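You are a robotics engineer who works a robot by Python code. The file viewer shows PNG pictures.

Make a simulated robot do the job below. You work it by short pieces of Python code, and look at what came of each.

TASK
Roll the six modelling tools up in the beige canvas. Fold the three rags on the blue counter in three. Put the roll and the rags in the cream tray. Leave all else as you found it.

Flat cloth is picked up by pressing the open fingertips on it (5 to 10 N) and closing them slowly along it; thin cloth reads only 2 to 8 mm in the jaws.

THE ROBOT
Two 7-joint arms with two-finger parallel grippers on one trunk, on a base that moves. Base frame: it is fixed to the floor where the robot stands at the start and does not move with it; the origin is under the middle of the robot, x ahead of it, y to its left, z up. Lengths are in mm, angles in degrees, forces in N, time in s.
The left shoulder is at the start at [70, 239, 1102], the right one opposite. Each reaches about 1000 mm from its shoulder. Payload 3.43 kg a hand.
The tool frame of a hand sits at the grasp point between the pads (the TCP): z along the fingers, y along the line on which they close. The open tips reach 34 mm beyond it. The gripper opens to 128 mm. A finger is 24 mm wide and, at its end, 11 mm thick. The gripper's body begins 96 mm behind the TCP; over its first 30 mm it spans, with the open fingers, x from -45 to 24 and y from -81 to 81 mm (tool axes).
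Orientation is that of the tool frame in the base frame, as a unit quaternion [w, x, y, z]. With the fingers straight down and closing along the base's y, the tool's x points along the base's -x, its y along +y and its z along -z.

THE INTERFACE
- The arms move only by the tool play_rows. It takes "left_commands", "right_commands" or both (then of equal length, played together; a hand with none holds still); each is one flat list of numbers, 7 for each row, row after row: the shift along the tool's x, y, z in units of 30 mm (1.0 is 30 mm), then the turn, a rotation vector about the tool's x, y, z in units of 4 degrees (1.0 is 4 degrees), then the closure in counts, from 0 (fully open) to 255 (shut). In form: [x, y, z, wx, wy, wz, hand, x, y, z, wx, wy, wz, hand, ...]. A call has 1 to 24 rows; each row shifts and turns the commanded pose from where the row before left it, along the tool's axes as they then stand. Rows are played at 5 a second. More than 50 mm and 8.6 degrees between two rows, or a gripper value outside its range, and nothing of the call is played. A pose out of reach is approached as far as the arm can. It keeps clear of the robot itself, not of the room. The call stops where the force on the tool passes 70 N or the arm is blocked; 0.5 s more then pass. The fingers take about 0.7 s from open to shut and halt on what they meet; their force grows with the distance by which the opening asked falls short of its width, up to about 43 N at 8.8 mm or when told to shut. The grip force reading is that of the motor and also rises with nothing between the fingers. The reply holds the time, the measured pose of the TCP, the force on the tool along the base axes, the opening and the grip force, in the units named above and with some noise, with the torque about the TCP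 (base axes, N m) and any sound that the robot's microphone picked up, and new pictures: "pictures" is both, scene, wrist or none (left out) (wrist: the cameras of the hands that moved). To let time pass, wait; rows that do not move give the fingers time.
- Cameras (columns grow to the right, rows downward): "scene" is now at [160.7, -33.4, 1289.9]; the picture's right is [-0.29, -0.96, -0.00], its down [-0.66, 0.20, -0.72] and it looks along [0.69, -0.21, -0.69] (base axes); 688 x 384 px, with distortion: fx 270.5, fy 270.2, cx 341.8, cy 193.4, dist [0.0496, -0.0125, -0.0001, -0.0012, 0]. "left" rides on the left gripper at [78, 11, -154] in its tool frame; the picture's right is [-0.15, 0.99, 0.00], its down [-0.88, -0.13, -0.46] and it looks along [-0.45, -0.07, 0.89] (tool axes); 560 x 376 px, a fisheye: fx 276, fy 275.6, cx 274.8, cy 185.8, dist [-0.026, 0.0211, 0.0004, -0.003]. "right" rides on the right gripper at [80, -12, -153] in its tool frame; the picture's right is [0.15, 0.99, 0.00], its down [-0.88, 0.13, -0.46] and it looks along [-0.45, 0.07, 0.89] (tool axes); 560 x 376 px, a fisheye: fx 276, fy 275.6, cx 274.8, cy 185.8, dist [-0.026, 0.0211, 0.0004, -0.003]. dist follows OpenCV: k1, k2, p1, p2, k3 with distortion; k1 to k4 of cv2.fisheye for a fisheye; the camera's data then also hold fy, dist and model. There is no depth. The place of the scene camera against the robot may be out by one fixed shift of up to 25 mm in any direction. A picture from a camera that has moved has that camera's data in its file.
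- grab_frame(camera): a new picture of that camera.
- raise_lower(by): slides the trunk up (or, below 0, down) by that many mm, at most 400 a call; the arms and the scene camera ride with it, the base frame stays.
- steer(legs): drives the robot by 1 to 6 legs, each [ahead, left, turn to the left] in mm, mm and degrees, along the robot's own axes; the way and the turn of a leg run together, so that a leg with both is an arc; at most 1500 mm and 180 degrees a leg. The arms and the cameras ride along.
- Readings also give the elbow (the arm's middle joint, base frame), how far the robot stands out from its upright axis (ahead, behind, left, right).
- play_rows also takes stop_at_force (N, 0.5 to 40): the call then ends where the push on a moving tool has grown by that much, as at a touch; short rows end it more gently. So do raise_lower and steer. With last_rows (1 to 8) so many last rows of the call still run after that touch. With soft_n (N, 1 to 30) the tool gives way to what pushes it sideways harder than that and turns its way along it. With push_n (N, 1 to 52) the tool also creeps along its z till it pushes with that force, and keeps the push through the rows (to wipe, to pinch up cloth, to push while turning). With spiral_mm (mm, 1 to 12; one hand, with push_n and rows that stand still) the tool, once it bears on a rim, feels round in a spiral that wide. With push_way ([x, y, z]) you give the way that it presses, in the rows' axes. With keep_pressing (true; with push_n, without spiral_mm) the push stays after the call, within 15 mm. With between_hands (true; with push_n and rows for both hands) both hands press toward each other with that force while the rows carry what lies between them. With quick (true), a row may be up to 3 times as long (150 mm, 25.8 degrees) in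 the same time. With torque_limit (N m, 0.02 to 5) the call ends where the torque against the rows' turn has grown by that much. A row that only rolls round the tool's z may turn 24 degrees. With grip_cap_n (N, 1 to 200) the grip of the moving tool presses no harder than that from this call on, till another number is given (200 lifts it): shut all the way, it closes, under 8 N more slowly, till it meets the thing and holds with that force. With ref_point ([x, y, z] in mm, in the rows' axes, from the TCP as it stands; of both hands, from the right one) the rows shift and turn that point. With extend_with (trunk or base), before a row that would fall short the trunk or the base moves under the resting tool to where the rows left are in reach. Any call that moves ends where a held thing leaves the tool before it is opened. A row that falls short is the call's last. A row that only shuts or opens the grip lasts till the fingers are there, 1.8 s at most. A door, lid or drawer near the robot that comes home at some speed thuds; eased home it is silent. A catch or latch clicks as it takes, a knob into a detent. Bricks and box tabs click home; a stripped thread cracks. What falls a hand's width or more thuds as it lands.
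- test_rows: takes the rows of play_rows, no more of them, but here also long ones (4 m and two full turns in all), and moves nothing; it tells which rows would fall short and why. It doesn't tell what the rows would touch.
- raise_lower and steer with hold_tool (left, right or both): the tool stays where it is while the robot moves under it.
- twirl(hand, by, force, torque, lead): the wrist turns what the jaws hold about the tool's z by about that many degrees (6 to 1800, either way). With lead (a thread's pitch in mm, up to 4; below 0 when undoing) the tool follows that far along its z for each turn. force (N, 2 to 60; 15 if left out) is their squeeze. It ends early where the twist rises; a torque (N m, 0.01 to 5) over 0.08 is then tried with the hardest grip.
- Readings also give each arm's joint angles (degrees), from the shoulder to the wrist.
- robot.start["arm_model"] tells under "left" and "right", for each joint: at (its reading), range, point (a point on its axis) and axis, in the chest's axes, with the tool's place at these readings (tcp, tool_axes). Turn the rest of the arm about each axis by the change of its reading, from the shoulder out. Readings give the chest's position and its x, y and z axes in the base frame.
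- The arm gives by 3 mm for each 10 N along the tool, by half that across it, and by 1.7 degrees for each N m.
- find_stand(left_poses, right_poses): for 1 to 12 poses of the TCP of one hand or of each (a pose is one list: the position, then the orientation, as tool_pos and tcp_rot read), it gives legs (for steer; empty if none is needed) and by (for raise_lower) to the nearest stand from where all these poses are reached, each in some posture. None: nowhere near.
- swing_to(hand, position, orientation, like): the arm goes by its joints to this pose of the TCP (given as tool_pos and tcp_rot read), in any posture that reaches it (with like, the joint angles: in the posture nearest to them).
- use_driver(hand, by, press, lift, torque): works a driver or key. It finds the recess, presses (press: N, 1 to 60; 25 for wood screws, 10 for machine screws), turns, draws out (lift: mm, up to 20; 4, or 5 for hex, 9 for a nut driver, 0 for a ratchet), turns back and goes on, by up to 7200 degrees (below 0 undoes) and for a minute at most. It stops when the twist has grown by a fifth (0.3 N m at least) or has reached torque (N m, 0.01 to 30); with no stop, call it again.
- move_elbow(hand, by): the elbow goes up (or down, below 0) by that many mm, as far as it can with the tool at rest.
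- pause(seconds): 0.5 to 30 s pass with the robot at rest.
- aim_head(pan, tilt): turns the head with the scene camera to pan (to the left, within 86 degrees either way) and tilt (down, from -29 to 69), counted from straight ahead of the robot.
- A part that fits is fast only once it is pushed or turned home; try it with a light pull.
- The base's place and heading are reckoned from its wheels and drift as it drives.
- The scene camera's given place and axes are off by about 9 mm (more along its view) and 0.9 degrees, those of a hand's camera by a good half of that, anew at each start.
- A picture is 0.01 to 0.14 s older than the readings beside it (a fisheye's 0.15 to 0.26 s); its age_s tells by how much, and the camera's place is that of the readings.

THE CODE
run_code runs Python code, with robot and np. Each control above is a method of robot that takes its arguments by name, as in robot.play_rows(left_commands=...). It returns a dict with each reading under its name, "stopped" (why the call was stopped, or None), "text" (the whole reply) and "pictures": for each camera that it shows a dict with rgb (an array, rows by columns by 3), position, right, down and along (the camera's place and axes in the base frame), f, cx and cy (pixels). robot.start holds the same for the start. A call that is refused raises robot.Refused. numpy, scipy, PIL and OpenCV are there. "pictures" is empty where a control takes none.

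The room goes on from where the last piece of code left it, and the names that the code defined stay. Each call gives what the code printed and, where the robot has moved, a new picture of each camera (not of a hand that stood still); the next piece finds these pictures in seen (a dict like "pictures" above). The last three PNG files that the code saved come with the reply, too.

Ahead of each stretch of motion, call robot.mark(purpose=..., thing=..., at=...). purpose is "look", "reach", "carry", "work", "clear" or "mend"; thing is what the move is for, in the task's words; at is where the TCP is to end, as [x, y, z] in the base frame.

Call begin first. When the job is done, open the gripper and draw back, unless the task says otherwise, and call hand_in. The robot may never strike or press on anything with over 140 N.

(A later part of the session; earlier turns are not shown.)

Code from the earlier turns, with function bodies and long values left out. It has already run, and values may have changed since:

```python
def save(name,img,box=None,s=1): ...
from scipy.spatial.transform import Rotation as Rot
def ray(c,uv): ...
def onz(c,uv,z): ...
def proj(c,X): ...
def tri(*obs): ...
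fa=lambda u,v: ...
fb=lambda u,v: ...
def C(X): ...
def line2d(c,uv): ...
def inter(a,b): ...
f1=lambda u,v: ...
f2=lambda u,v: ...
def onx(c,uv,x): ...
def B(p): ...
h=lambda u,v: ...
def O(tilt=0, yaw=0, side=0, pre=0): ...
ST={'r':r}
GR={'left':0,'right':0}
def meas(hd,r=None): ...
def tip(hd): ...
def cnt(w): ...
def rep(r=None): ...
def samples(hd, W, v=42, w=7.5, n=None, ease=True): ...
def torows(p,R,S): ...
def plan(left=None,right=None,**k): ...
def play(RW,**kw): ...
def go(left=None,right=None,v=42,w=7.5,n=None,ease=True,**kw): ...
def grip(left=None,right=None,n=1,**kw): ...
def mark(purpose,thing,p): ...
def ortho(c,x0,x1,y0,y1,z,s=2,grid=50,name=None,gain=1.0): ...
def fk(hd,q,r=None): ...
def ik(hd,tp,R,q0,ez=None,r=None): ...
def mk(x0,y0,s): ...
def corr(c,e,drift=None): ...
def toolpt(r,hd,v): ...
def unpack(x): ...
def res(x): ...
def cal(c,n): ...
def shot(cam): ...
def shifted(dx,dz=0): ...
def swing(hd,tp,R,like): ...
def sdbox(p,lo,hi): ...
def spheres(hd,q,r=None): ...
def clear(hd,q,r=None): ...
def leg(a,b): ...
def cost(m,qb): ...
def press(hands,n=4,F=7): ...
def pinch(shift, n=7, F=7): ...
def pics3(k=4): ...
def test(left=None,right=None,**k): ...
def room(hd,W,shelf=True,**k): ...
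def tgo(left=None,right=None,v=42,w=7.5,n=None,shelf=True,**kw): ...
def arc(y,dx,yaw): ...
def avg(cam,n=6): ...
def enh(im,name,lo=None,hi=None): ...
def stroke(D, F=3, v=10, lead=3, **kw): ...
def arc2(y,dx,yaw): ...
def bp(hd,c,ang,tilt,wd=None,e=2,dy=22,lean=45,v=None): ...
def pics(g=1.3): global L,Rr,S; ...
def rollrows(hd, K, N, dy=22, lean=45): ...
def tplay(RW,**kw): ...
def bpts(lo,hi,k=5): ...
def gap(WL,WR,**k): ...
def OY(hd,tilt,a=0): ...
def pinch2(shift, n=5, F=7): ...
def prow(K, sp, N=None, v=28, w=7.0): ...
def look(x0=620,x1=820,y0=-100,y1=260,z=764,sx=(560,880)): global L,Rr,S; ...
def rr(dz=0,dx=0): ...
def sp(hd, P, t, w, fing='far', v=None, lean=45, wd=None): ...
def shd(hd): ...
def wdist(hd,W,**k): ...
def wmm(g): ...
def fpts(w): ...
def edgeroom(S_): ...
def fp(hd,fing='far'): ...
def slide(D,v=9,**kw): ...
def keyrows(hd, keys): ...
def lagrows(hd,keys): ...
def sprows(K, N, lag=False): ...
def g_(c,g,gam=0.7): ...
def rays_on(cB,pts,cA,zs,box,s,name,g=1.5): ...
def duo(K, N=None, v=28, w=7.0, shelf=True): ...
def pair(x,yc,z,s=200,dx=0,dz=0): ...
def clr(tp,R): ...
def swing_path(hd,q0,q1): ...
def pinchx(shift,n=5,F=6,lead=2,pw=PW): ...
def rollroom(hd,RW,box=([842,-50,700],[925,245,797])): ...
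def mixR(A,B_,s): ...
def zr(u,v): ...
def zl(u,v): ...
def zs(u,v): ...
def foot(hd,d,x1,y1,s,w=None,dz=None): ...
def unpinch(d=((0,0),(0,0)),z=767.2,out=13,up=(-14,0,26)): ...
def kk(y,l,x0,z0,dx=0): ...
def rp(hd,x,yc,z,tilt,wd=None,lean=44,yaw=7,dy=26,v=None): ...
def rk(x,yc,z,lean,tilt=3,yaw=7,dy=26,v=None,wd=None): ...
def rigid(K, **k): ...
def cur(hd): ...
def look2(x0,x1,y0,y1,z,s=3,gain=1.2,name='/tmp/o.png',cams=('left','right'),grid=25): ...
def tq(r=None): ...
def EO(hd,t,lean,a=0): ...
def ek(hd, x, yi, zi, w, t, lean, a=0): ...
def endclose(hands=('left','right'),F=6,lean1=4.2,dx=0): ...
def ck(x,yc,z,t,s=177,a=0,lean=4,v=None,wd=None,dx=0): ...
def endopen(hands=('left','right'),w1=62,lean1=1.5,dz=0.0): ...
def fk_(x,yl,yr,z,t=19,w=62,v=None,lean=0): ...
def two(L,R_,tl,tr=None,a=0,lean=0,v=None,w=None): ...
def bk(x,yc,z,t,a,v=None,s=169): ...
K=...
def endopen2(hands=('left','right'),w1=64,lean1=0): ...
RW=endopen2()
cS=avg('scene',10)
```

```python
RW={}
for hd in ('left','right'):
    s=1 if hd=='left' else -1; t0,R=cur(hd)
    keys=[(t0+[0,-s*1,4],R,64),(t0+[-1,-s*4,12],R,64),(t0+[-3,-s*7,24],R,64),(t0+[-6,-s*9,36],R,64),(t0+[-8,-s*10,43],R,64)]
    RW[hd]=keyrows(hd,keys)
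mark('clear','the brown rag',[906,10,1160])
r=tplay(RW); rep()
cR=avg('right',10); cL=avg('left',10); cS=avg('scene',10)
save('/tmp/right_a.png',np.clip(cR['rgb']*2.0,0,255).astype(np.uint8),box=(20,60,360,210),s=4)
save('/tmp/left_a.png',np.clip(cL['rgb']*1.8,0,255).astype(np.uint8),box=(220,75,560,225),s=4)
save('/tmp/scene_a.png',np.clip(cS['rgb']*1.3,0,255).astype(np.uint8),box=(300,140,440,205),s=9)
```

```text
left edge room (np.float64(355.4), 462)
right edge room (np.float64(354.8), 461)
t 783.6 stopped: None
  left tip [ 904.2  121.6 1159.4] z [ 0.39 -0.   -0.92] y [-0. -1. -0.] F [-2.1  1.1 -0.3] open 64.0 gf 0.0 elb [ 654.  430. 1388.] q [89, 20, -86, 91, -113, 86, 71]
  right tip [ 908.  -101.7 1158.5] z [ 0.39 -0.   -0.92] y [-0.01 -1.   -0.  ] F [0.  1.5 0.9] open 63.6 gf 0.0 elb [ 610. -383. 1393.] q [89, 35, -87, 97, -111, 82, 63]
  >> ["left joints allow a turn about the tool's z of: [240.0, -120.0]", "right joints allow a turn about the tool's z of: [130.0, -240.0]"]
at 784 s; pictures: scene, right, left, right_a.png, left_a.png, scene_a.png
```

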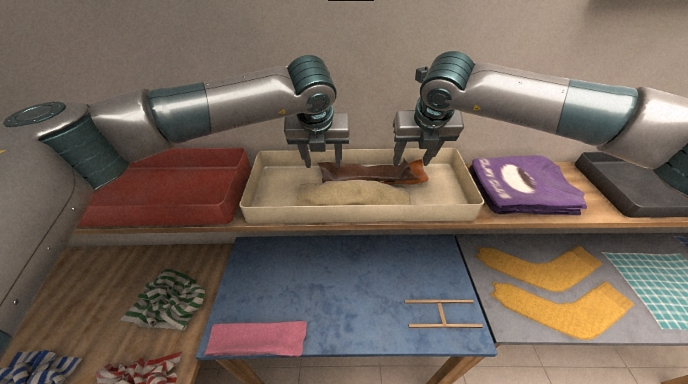

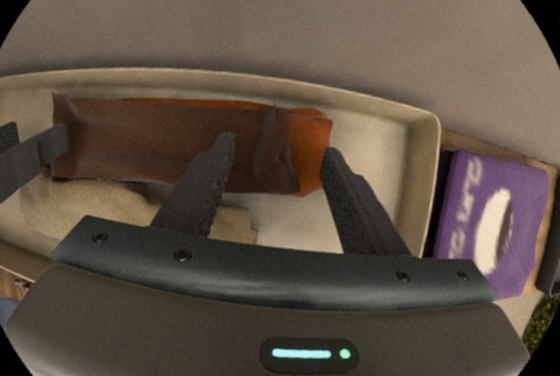

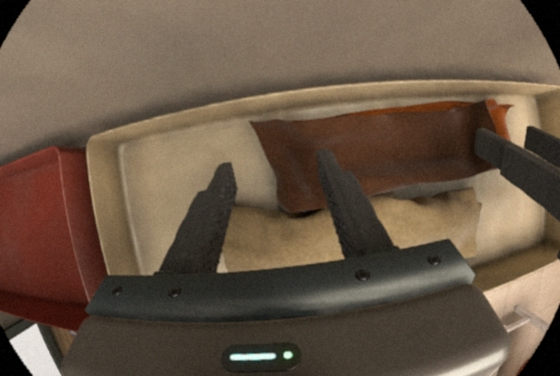

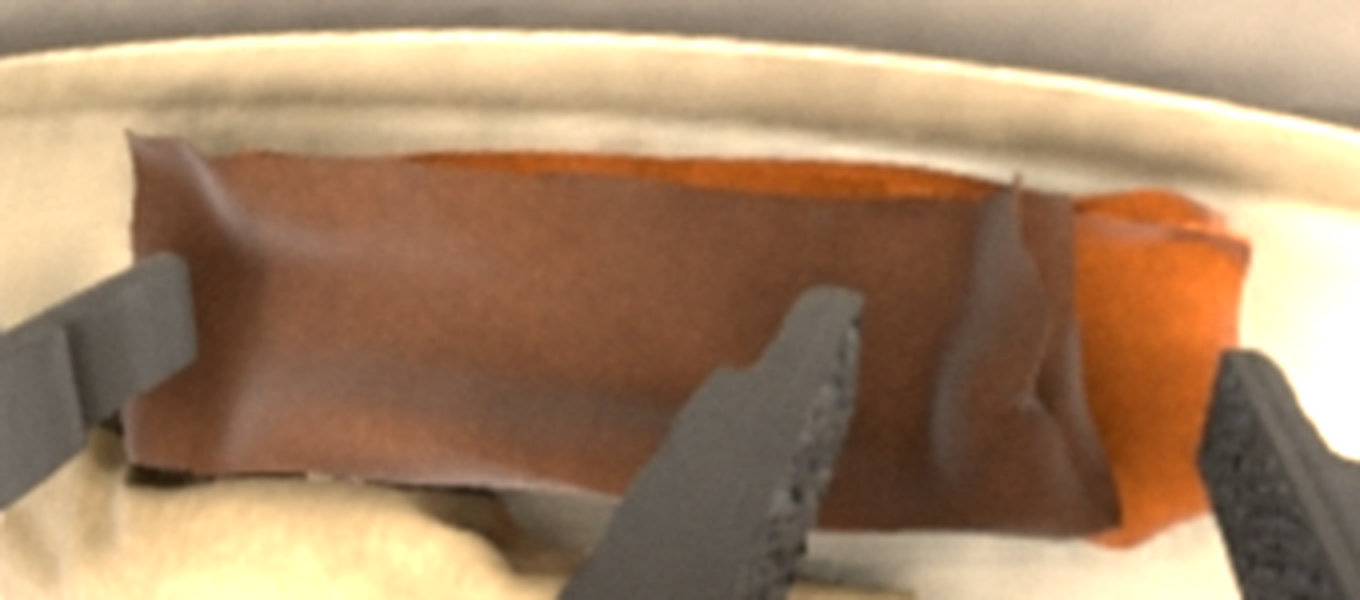

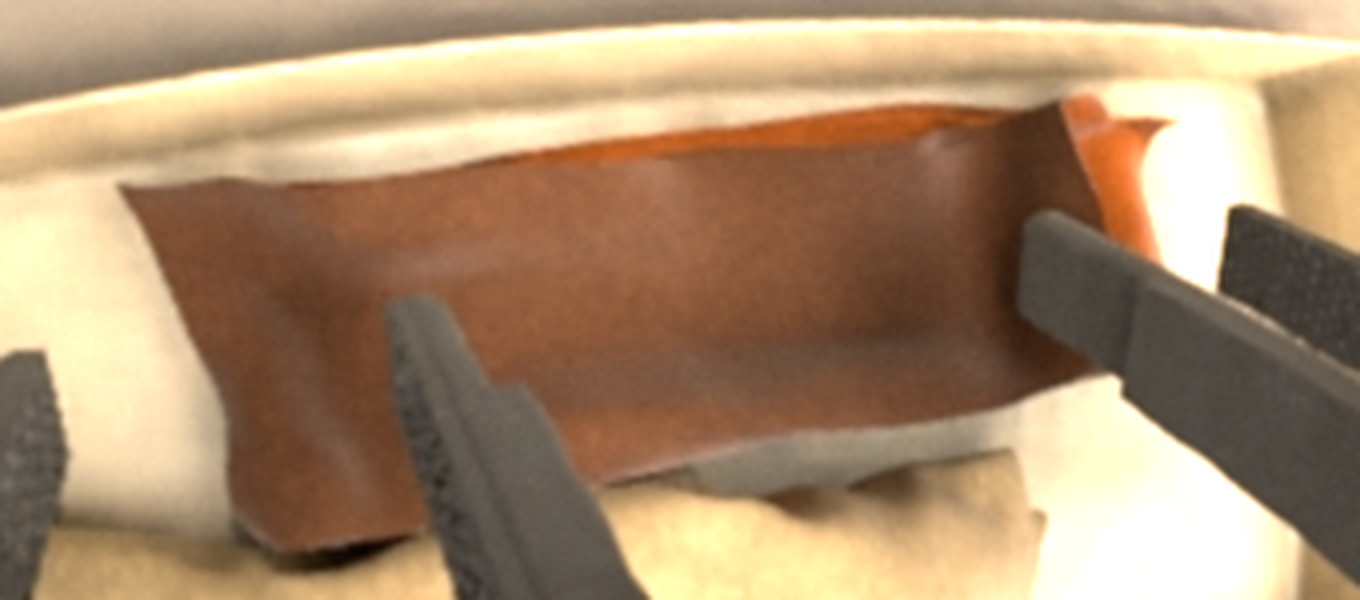

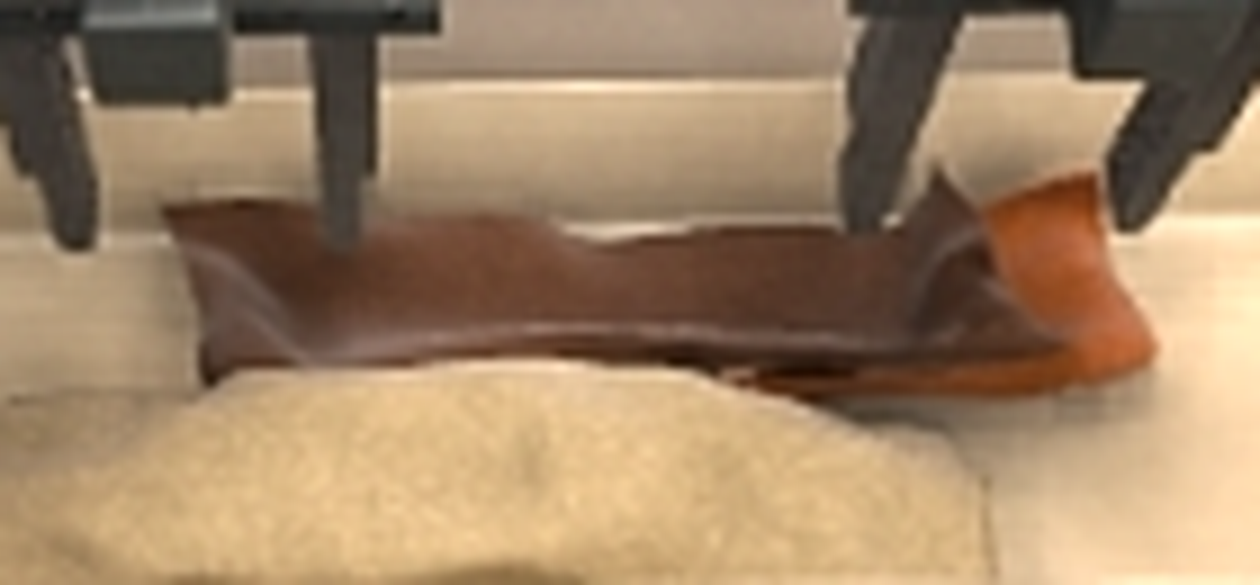

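```python
def pk(x,yl,yr,z,v,t=22,w=64): return fk_(x,yl,yr,z,t=t,w=w,v=v)
K=[pk(915,100,-80,1146,10),pk(920,112,-93,1133,8),pk(923,121,-104,1122,6),pk(923,125,-108,1115,4),pk(923,125,-108,1114.6,0.25),pk(922,125,-108,1130,10),pk(912,116,-98,1160,16)]
RW=duo(K,v=10,w=4,shelf=False)
mark('work','the brown rag',[923,8,1115])
r=tplay(RW); rep()
cR=avg('right',10); cL=avg('left',10); cS=avg('scene',10)
save('/tmp/right_a.png',np.clip(cR['rgb']*2.0,0,255).astype(np.uint8),box=(0,60,340,210),s=4)
save('/tmp/left_a.png',np.clip(cL['rgb']*1.8,0,255).astype(np.uint8),box=(220,75,560,225),s=4)
save('/tmp/scene_a.png',np.clip(cS['rgb']*1.3,0,255).astype(np.uint8),box=(300,140,440,205),s=9)
```

```text
left shelf 53 edge (np.float64(349.5), 457) wrist dist 593
right shelf 53 edge (np.float64(349.5), 457) wrist dist 568
16 rows; gap 66 spacing 229 297
t 787.2 stopped: None
  left tip [ 912.3  148.4 1160.1] z [ 0.38  0.01 -0.93] y [ 0.01 -1.   -0.  ] F [-1.4  1.4 -0.8] open 64.0 gf 0.0 elb [ 648.  448. 1391.] q [89, 22, -86, 91, -112, 86, 69]
  right tip [ 912.3 -130.5 1160.1] z [ 0.38  0.   -0.93] y [ 0. -1. -0.] F [-0.3  1.3  1.1] open 63.6 gf 0.2 elb [ 600. -400. 1398.] q [90, 38, -87, 96, -109, 81, 60]
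  >> ["left joints allow a turn about the tool's z of: [240.0, -130.0]", "right joints allow a turn about the tool's z of: [120.0, -230.0]"]
at 787 s; pictures: scene, right, left, right_a.png, left_a.png, scene_a.png
```

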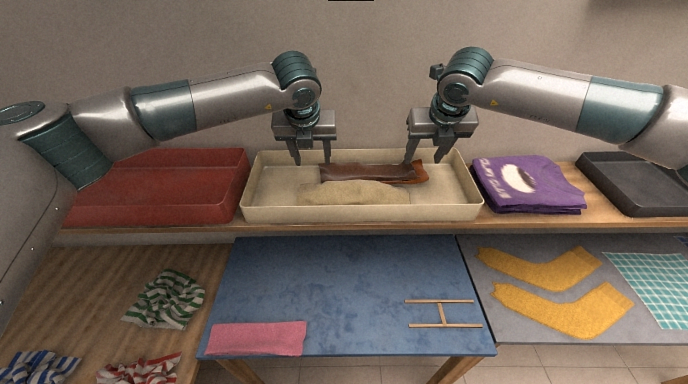

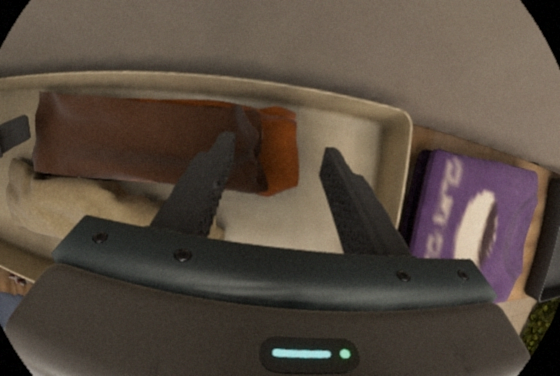

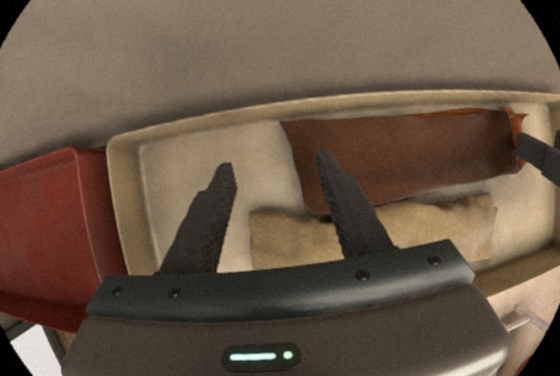

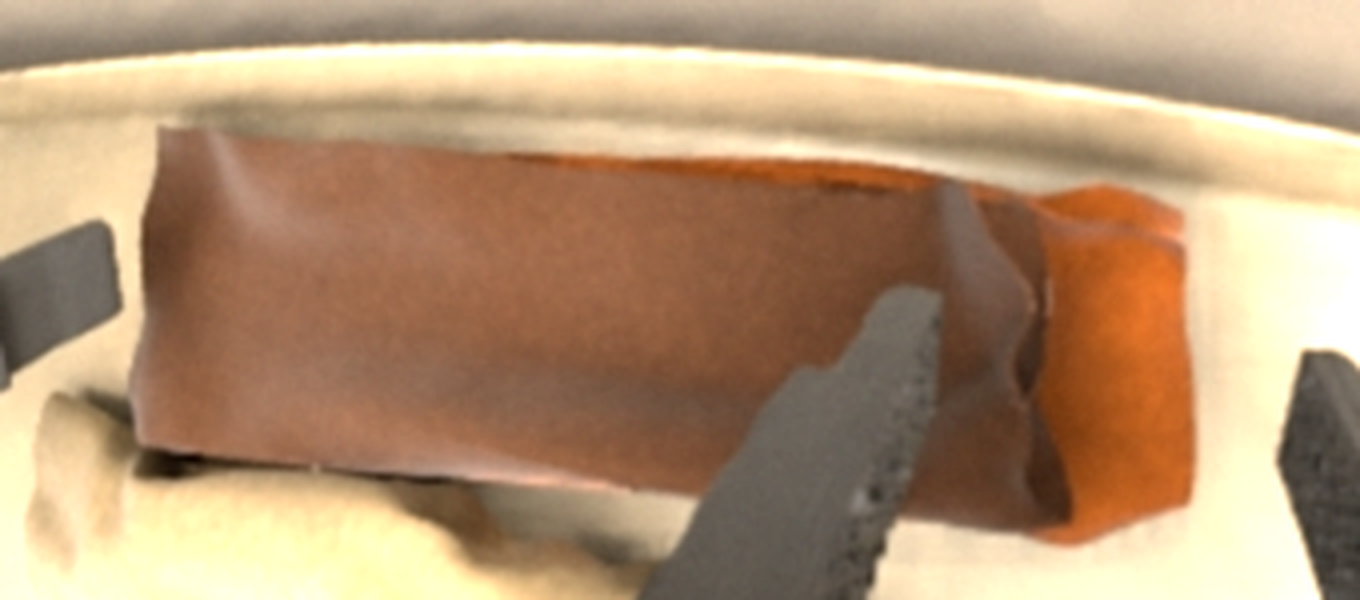

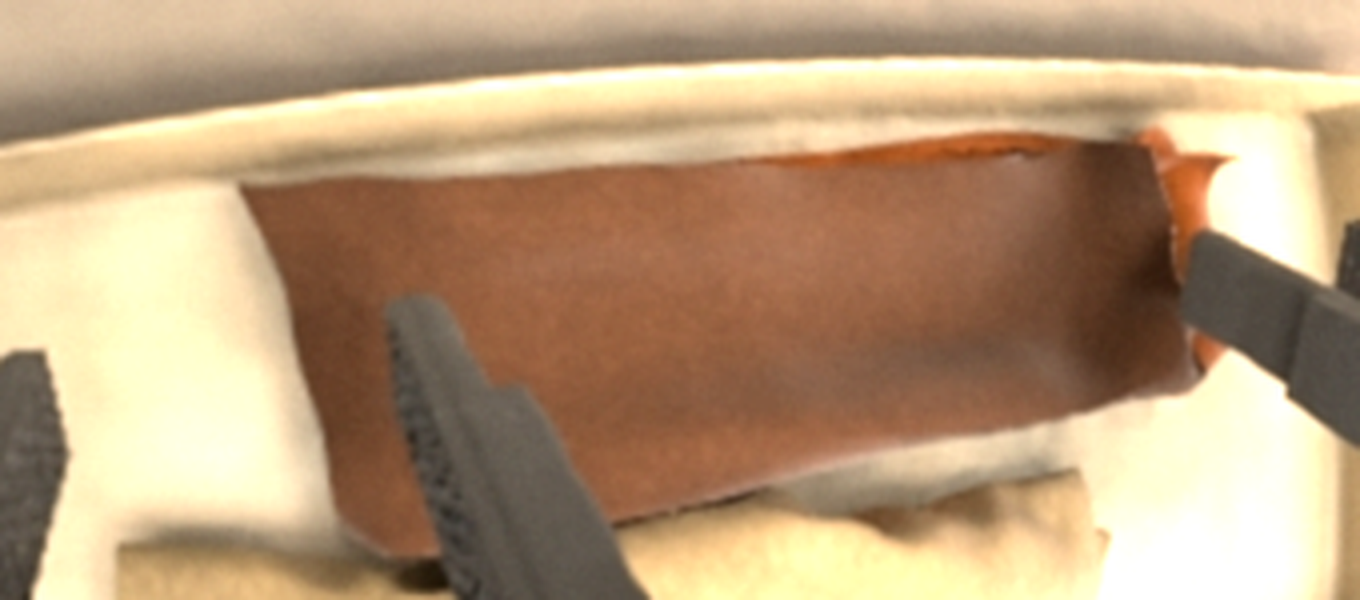

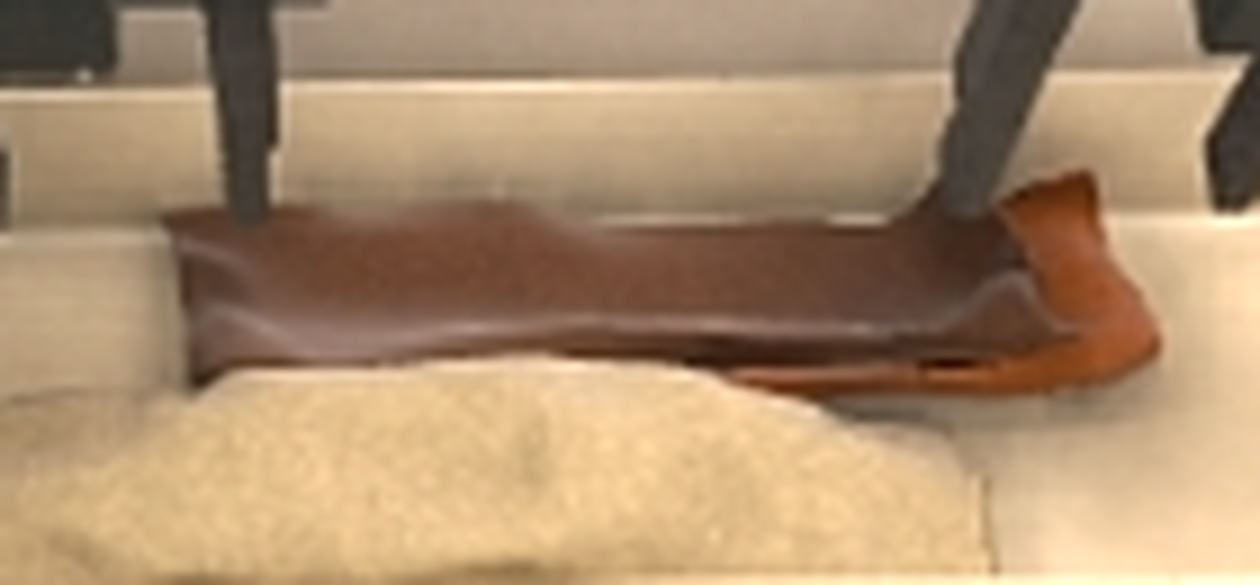

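```python
K=[two((855,160,1203),(855,-100,1205),25,v=32,w=60),two((772,175,1215),(772,-50,1215),29,v=38),two((704,200,1182),(704,-15,1182),28,v=38),
   two((682,280,1030),(682,62,1030),21,v=42),two((645,392,885),(645,172,885),11,lean=1,v=42),two((618,432,805),(618,210,805),4,lean=2,v=28,w=60)]
RW=duo(K,v=40,w=5)
t=robot.test_rows(**{hd+'_commands':[float(x) for x in rw[:24].ravel()] for hd,rw in RW.items()}); print(t['text'][:400])
if 'every row is in reach' in t['text']:
    mark('reach','the pink rag',[618,321,805])
    r=play(RW); rep()
    look2(550,690,160,490,766,s=3.4,gain=1.2)
```

```text
left shelf 27 edge (np.float64(41.8), 169) wrist dist 348
right shelf 27 edge (np.float64(41.8), 168) wrist dist 368
21 rows; gap 52 spacing 214 276
every row is in reach
t 792.6 stopped: None
  left tip [617.3 431.2 804.9] z [ 0.07 -0.04 -1.  ] y [-0.   -1.    0.04] F [-1.   0.7 -0.2] open 60.8 gf 0.0 elb [ 438.  671. 1265.] q [58, 61, -104, 111, -126, 55, 63]
  right tip [616.5 210.  805.7] z [ 0.06  0.03 -1.  ] y [-0.01 -1.   -0.03] F [-0.3  1.4  1.5] open 60.8 gf 0.1 elb [ 598. -128. 1163.] q [58, -1, -103, 88, -126, 77, 97]
  >> ["left joints allow a turn about the tool's z of: [250.0, -120.0]", "right joints allow a turn about the tool's z of: [110.0, -280.0]"]
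at 793 s; pictures: scene, right, left, o.png
```

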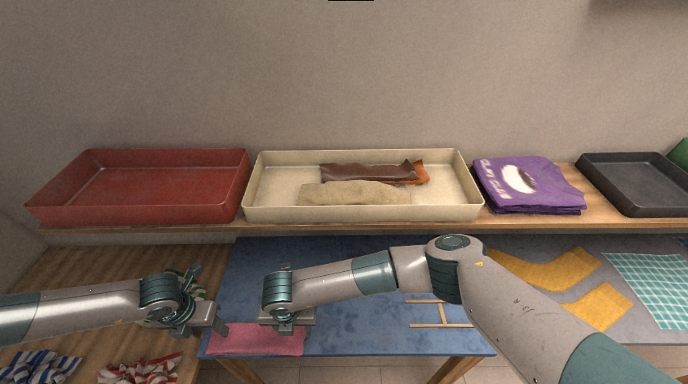

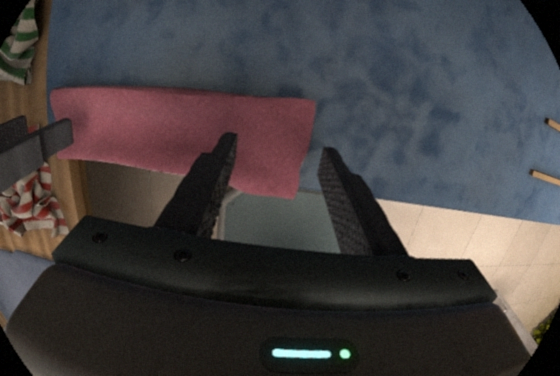

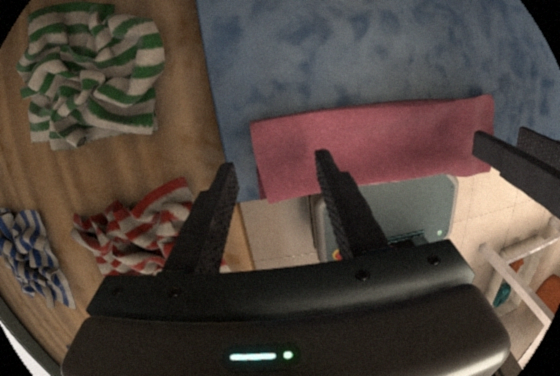

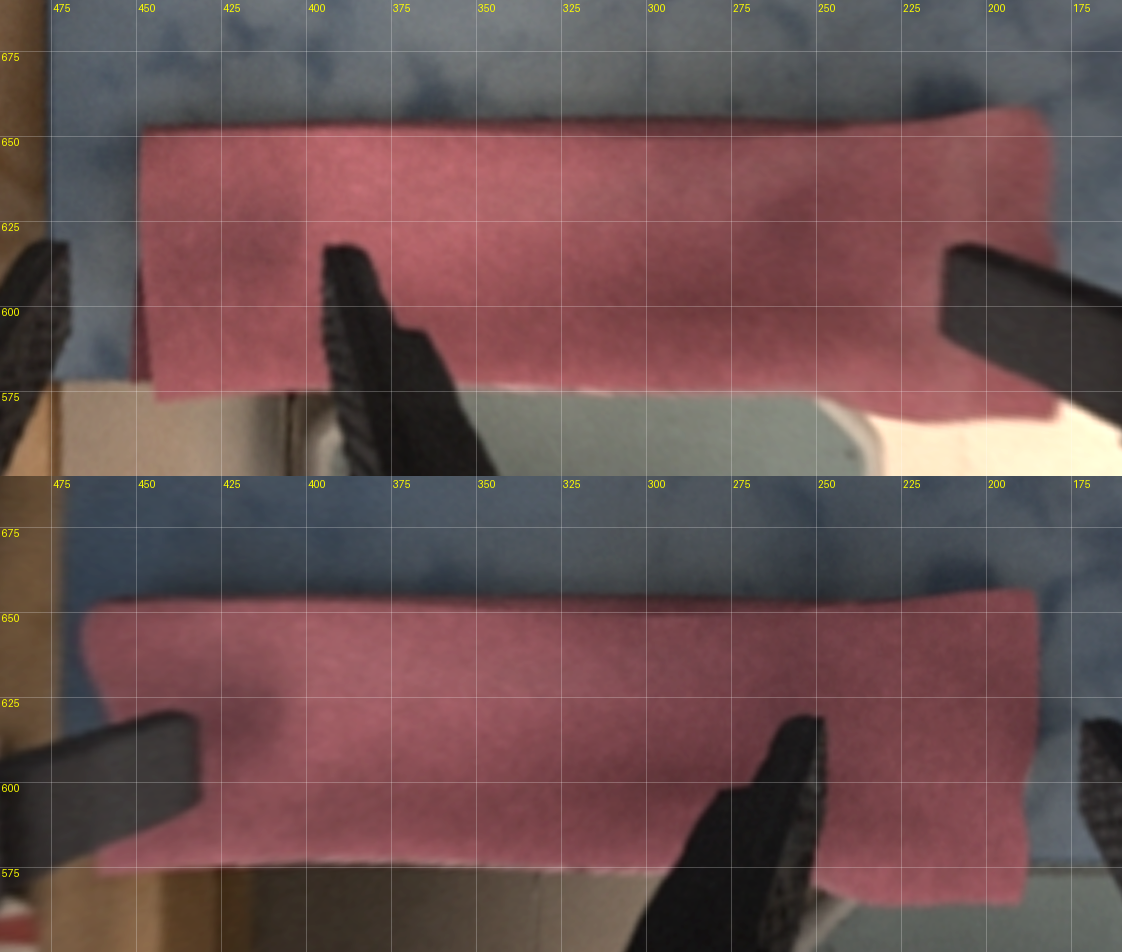

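```python
K=[two((616.5,430,783),(616.5,206,783),3,lean=2.2,v=14,w=56),two((616,430,764),(616,206,764),2.5,lean=2.2,v=8)]
RW=duo(K,v=10,w=5)
mark('reach','the pink rag',[616,318,762])
r=tplay(RW)
r=play({hd:np.c_[np.zeros((5,6)),np.full(5,GR[hd])] for hd in ('left','right')},push_n=6); rep()
look2(550,690,160,490,766,s=3.4,gain=1.2)
```

```text
left shelf 69 edge (np.float64(1.0), 130) wrist dist 503
right shelf 68 edge (np.float64(1.0), 128) wrist dist 606
6 rows; gap 70 spacing 222 224
t 795.6 stopped: None
  left tip [616.  430.1 762.2] z [ 0.04 -0.04 -1.  ] y [-0.   -1.    0.04] F [-1.1  3.3  5.6] open 57.7 gf 0.0 elb [ 449.  656. 1243.] q [56, 57, -105, 104, -126, 52, 62]
  right tip [616.5 205.8 762.1] z [ 0.04  0.04 -1.  ] y [ 0.   -1.   -0.04] F [-0.3 -0.1  6.2] open 56.6 gf 0.0 elb [ 584. -126. 1142.] q [55, -1, -104, 81, -127, 72, 92]
  >> ["left joints allow a turn about the tool's z of: [250.0, -120.0]", "right joints allow a turn about the tool's z of: [110.0, -280.0]"]
at 796 s; pictures: scene, right, left, o.png
```

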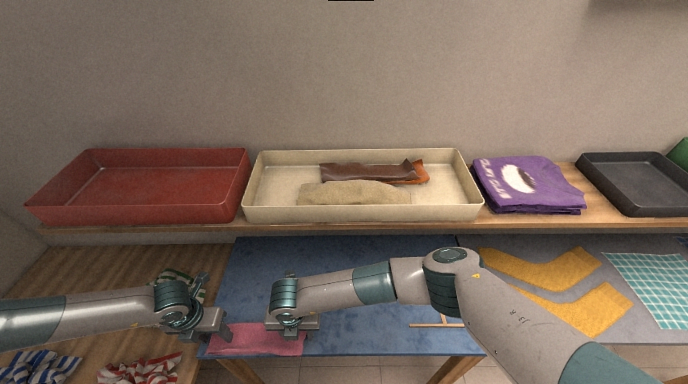

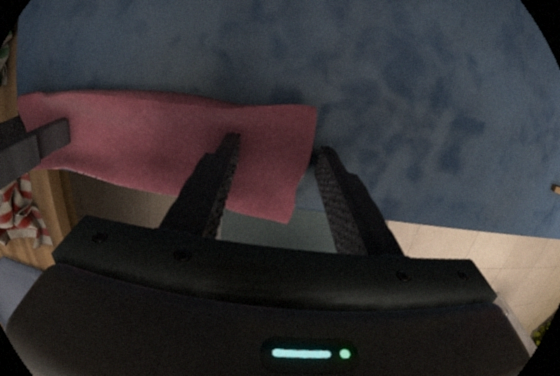

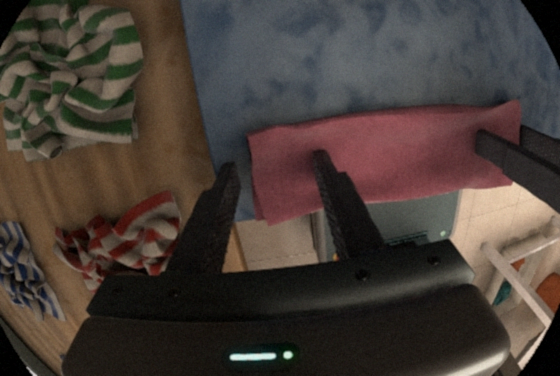

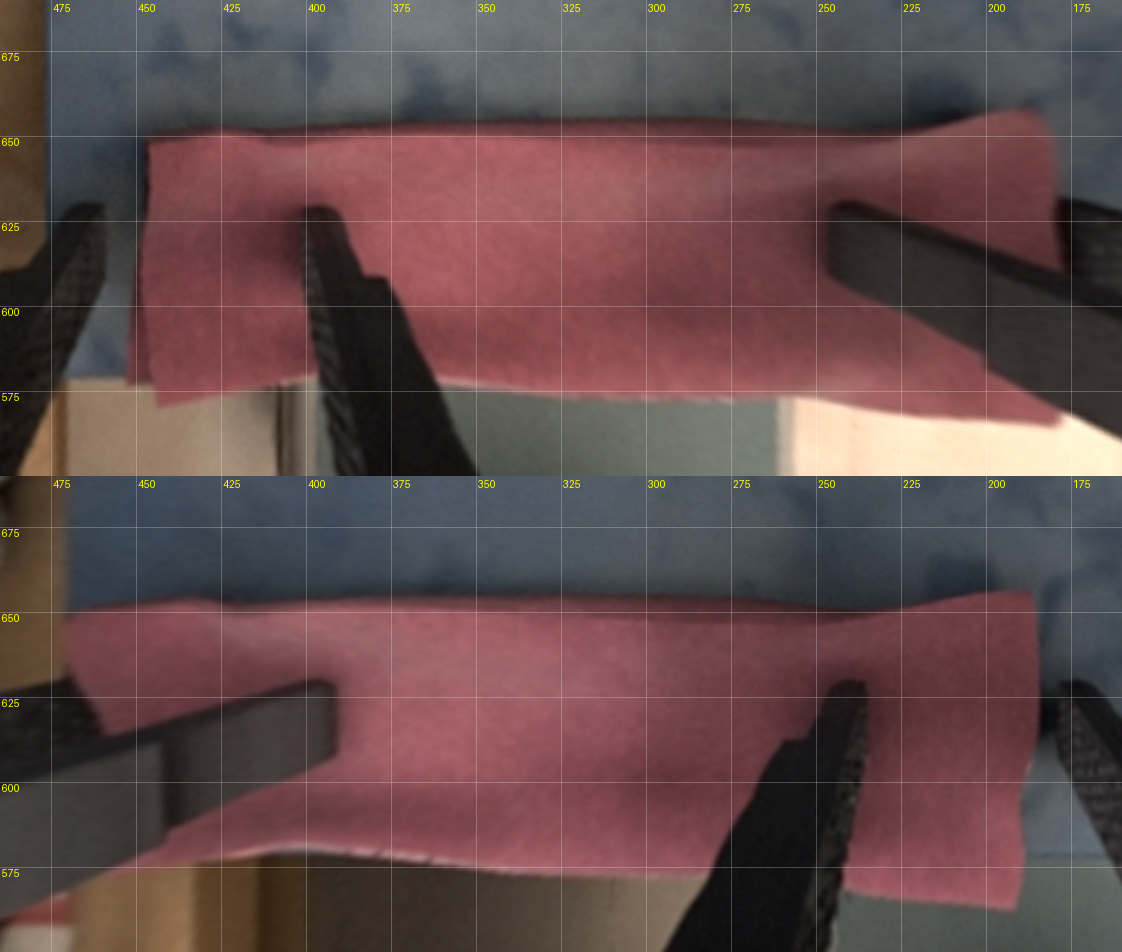

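```python
RW=endclose()
mark('reach','the pink rag',[616,318,762])
r=tplay(RW,push_n=6,grip_cap_n=200); rep()
look2(550,690,160,490,770,s=3.4,gain=1.2)
```

```text
left edge room (np.float64(-0.9), 125)
right edge room (np.float64(-1.0), 123)
t 802.8 stopped: None
  left tip [616.9 404.2 763.3] z [ 0.04 -0.07 -1.  ] y [-0.   -1.    0.07] F [-0.2  2.   5.7] open 5.1 gf 4.6 elb [ 454.  650. 1236.] q [55, 56, -104, 105, -126, 52, 63]
  right tip [616.8 230.9 763.5] z [ 0.04  0.07 -1.  ] y [-0.   -1.   -0.07] F [-0.7 -0.1  5.8] open 5.5 gf 10.5 elb [ 581. -111. 1140.] q [54, -3, -103, 79, -127, 71, 92]
  >> ["left joints allow a turn about the tool's z of: [260.0, -120.0]", "right joints allow a turn about the tool's z of: [110.0, -280.0]"]
at 803 s; pictures: scene, right, left, o.png
```

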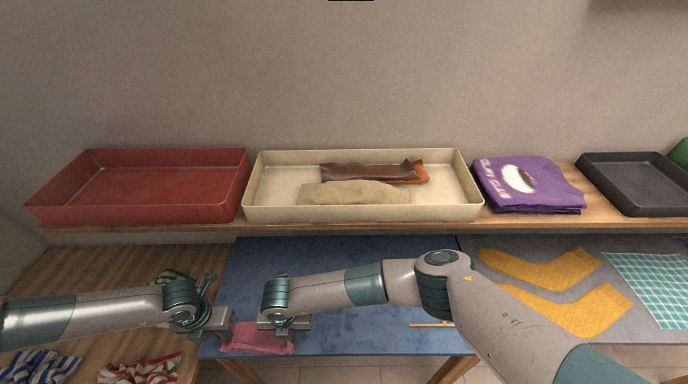

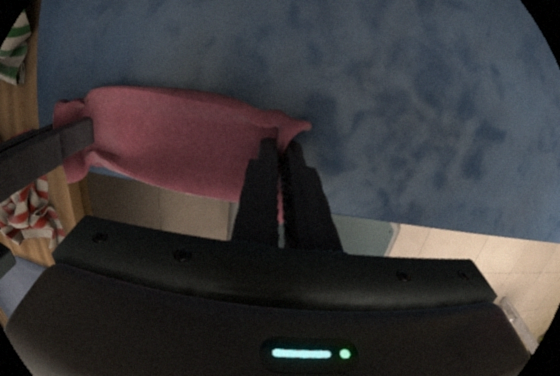

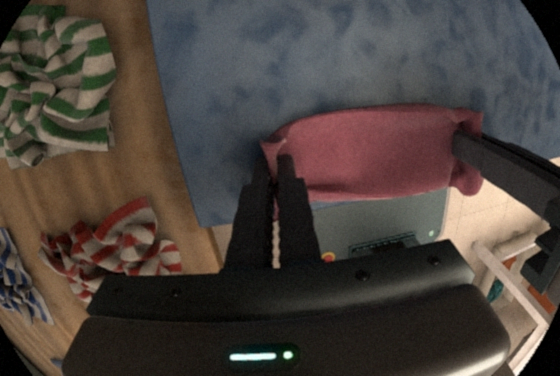

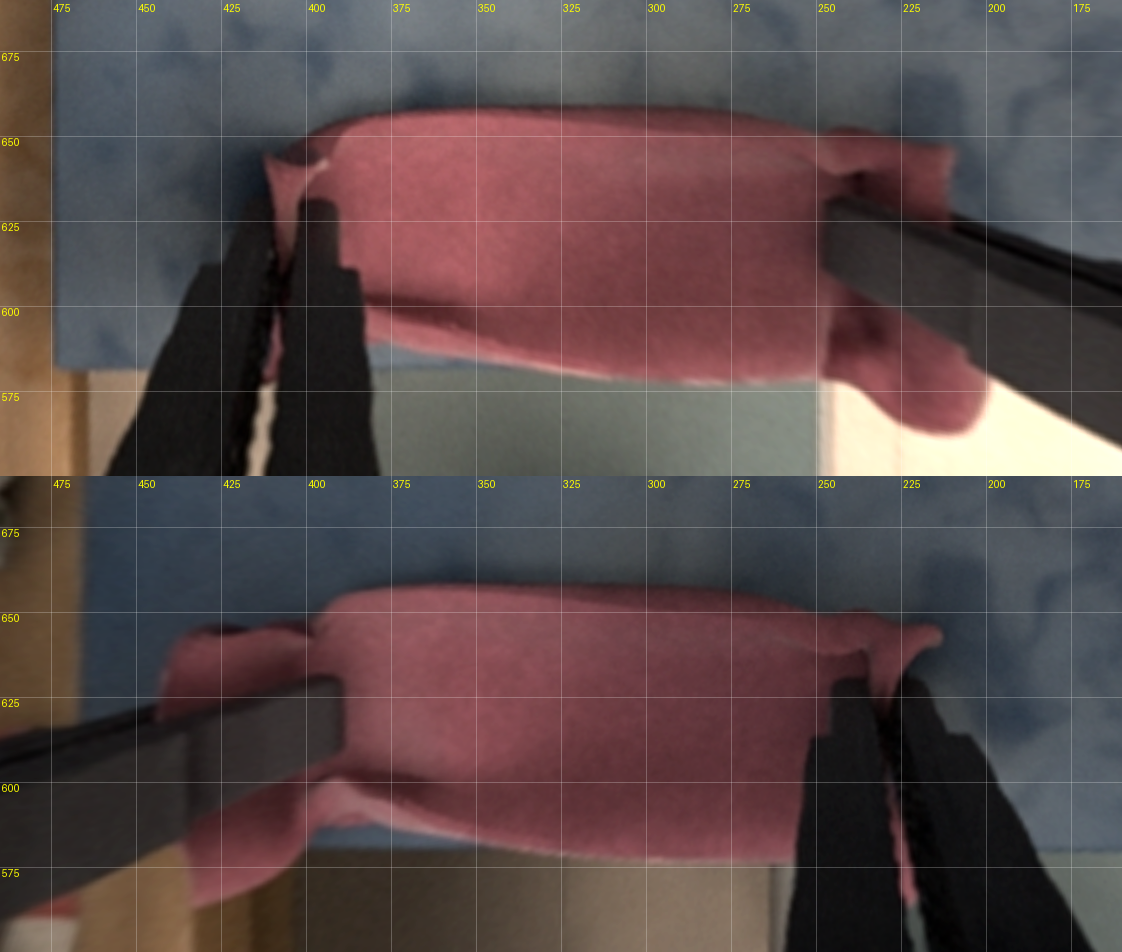

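```python
def pk2(x,yc,z,t,v=None,s=174): return ck(x,yc,z,t,s=s,a=0,lean=4.2,v=v)
K=[pk2(617,317.5,766,2.5,v=2),pk2(619,317,778,3,v=8),pk2(632,305,820,7,v=20),pk2(655,262,890,14,v=32)]
RW=duo(K,v=30,w=4)
mark('carry','the pink rag',[655,262,890])
r=tplay(RW); rep()
c=avg('scene',4); save('/tmp/scene_a.png',np.clip(c['rgb']*1.3,0,255).astype(np.uint8),box=(170,240,350,370),s=6)
for cam in ('left','right'):
    c=avg(cam,6); save(f'/tmp/{cam}_a.png',np.clip(c['rgb']*1.5,0,255).astype(np.uint8),box=(0,40,560,280),s=2.4)
```

```text
left shelf 31 edge (np.float64(1.6), 126) wrist dist 430
right shelf 31 edge (np.float64(1.7), 125) wrist dist 532
9 rows; gap 29 spacing 174 174
t 805.2 stopped: None
  left tip [654.5 349.9 887.3] z [ 0.24 -0.07 -0.97] y [ 0.   -1.    0.07] F [-1.2  1.3  0.1] open 3.5 gf 42.4 elb [ 461.  659. 1268.] q [61, 58, -98, 124, -135, 65, 77]
  right tip [654.9 176.3 887.9] z [ 0.24  0.07 -0.97] y [ 0.01 -1.   -0.07] F [-0.4  1.4  1. ] open 5.1 gf 10.0 elb [ 626. -177. 1205.] q [64, 6, -101, 103, -133, 82, 104]
  >> ["left joints allow a turn about the tool's z of: [280.0, -160.0]", "right joints allow a turn about the tool's z of: [100.0, -310.0]"]
at 805 s; pictures: scene, right, left, scene_a.png, left_a.png, right_a.png
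```

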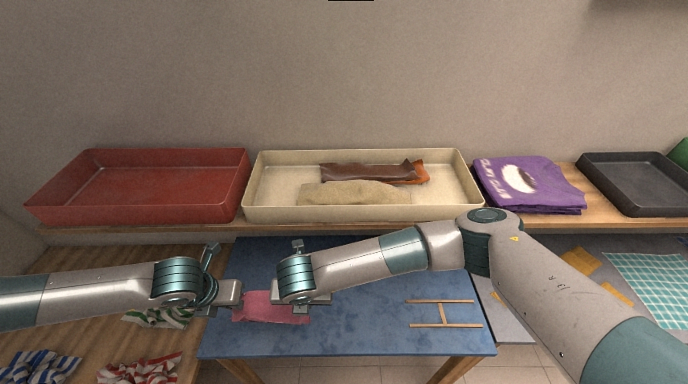

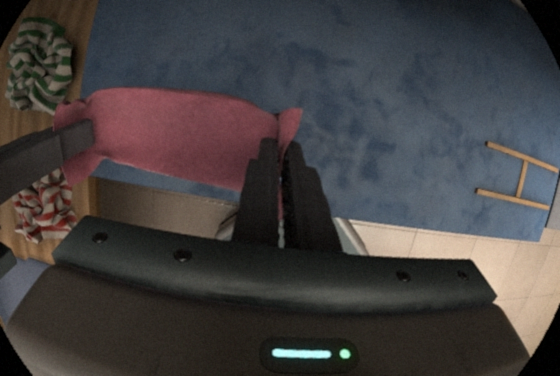

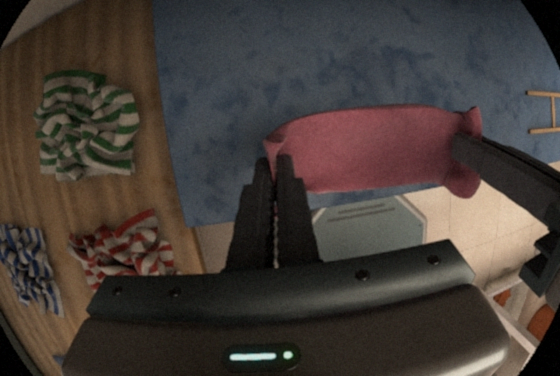

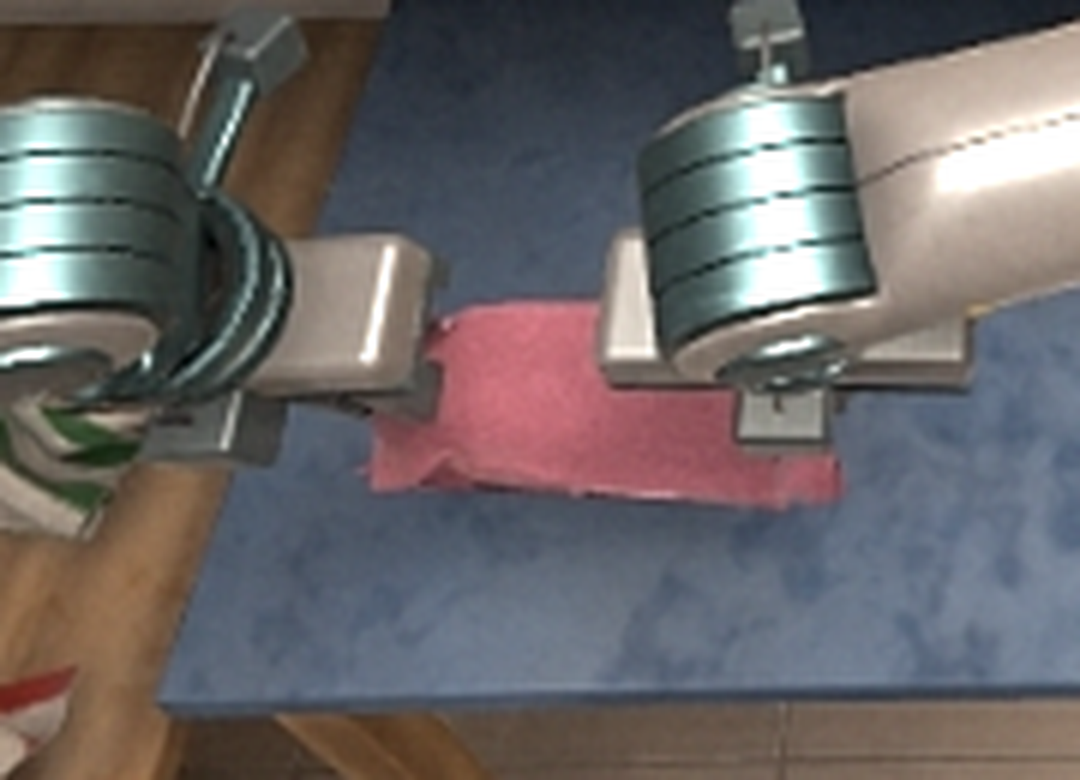

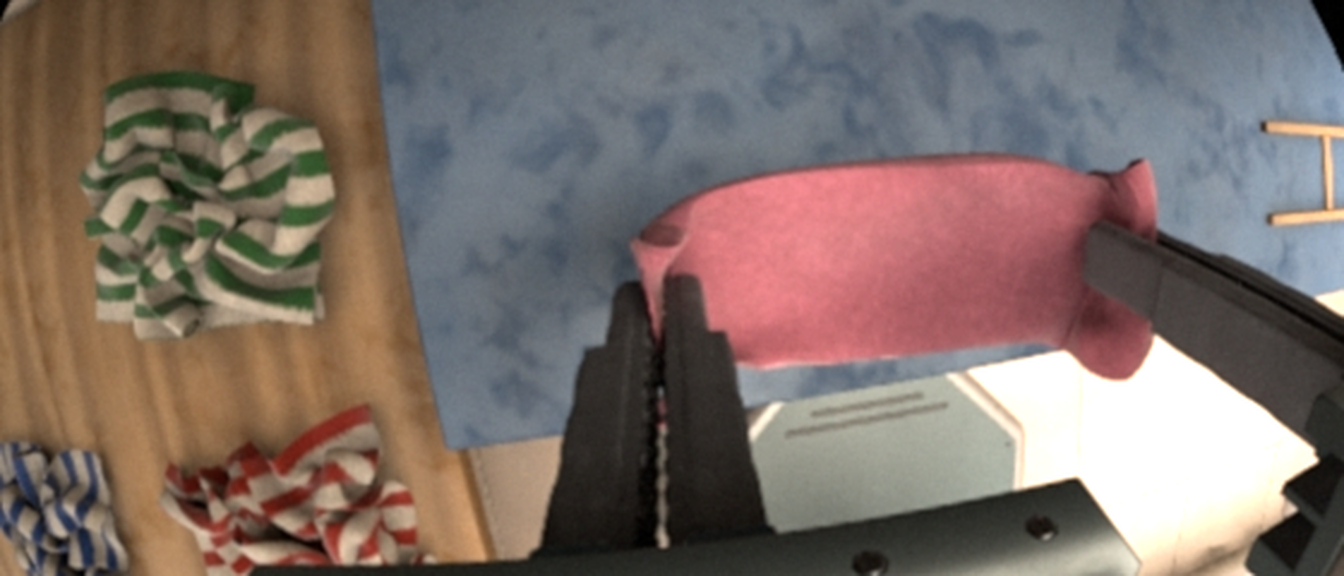

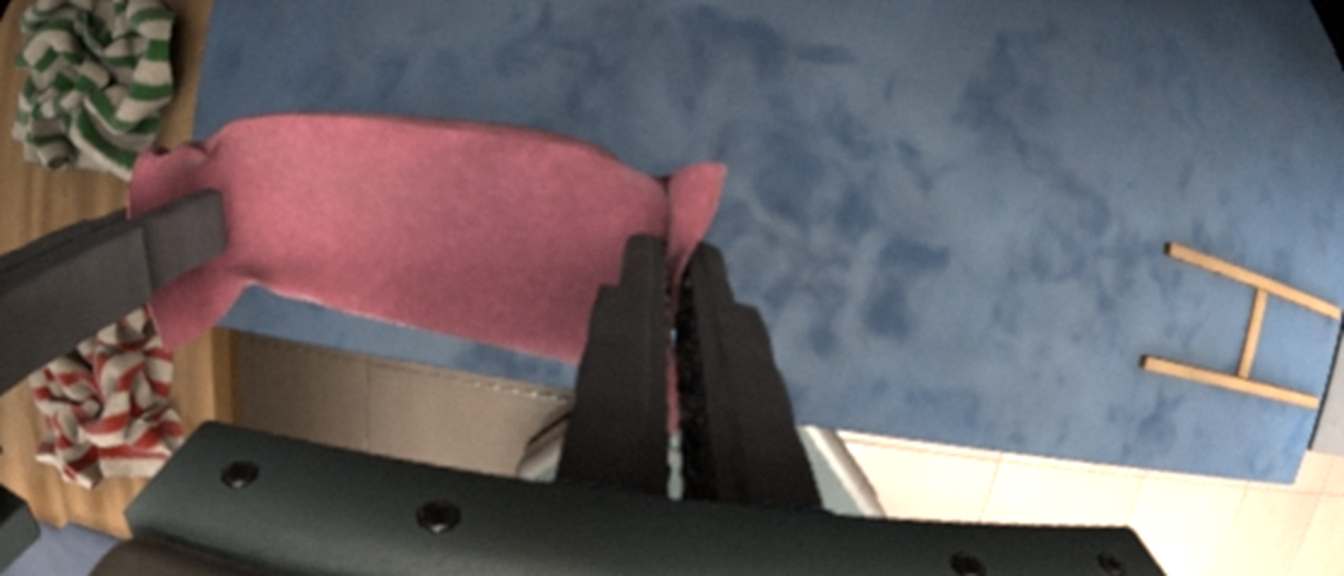

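```python
K=[pk2(680,155,1010,20,v=40),pk2(690,72,1120,26,v=38),pk2(712,46,1212,30,v=32),pk2(792,24,1230,28,v=32),pk2(878,12,1202,22,v=28),pk2(912,10,1164,19.5,v=18)]
RW=duo(K,v=34,w=4)
mark('carry','the pink rag',[912,10,1164])
r=tplay(RW); rep()
look2(800,980,-170,170,1160,s=3,gain=1.2)
cS=avg('scene',10)
save('/tmp/scene_a.png',np.clip(cS['rgb']*1.2,0,255).astype(np.uint8),box=(300,135,440,205),s=9)
```

```text
left shelf 26 edge (np.float64(138.5), 250) wrist dist 362
right shelf 26 edge (np.float64(139.0), 251) wrist dist 350
21 rows; gap 26 spacing 174 174
t 810.8 stopped: None
  left tip [ 912.    96.5 1164. ] z [ 0.34 -0.06 -0.94] y [ 0.01 -1.    0.07] F [-1.9  1.7  0.2] open 3.5 gf 42.7 elb [ 657.  413. 1389.] q [89, 18, -84, 86, -109, 85, 69]
  right tip [ 910.3  -78.4 1164.5] z [ 0.34  0.07 -0.94] y [-0.01 -1.   -0.07] F [-0.5  1.1  1.4] open 5.1 gf 9.1 elb [ 617. -371. 1392.] q [89, 33, -84, 93, -106, 82, 62]
  >> ["left joints allow a turn about the tool's z of: [240.0, -130.0]", "right joints allow a turn about the tool's z of: [130.0, -230.0]"]
at 811 s; pictures: scene, right, left, o.png, scene_a.png
```

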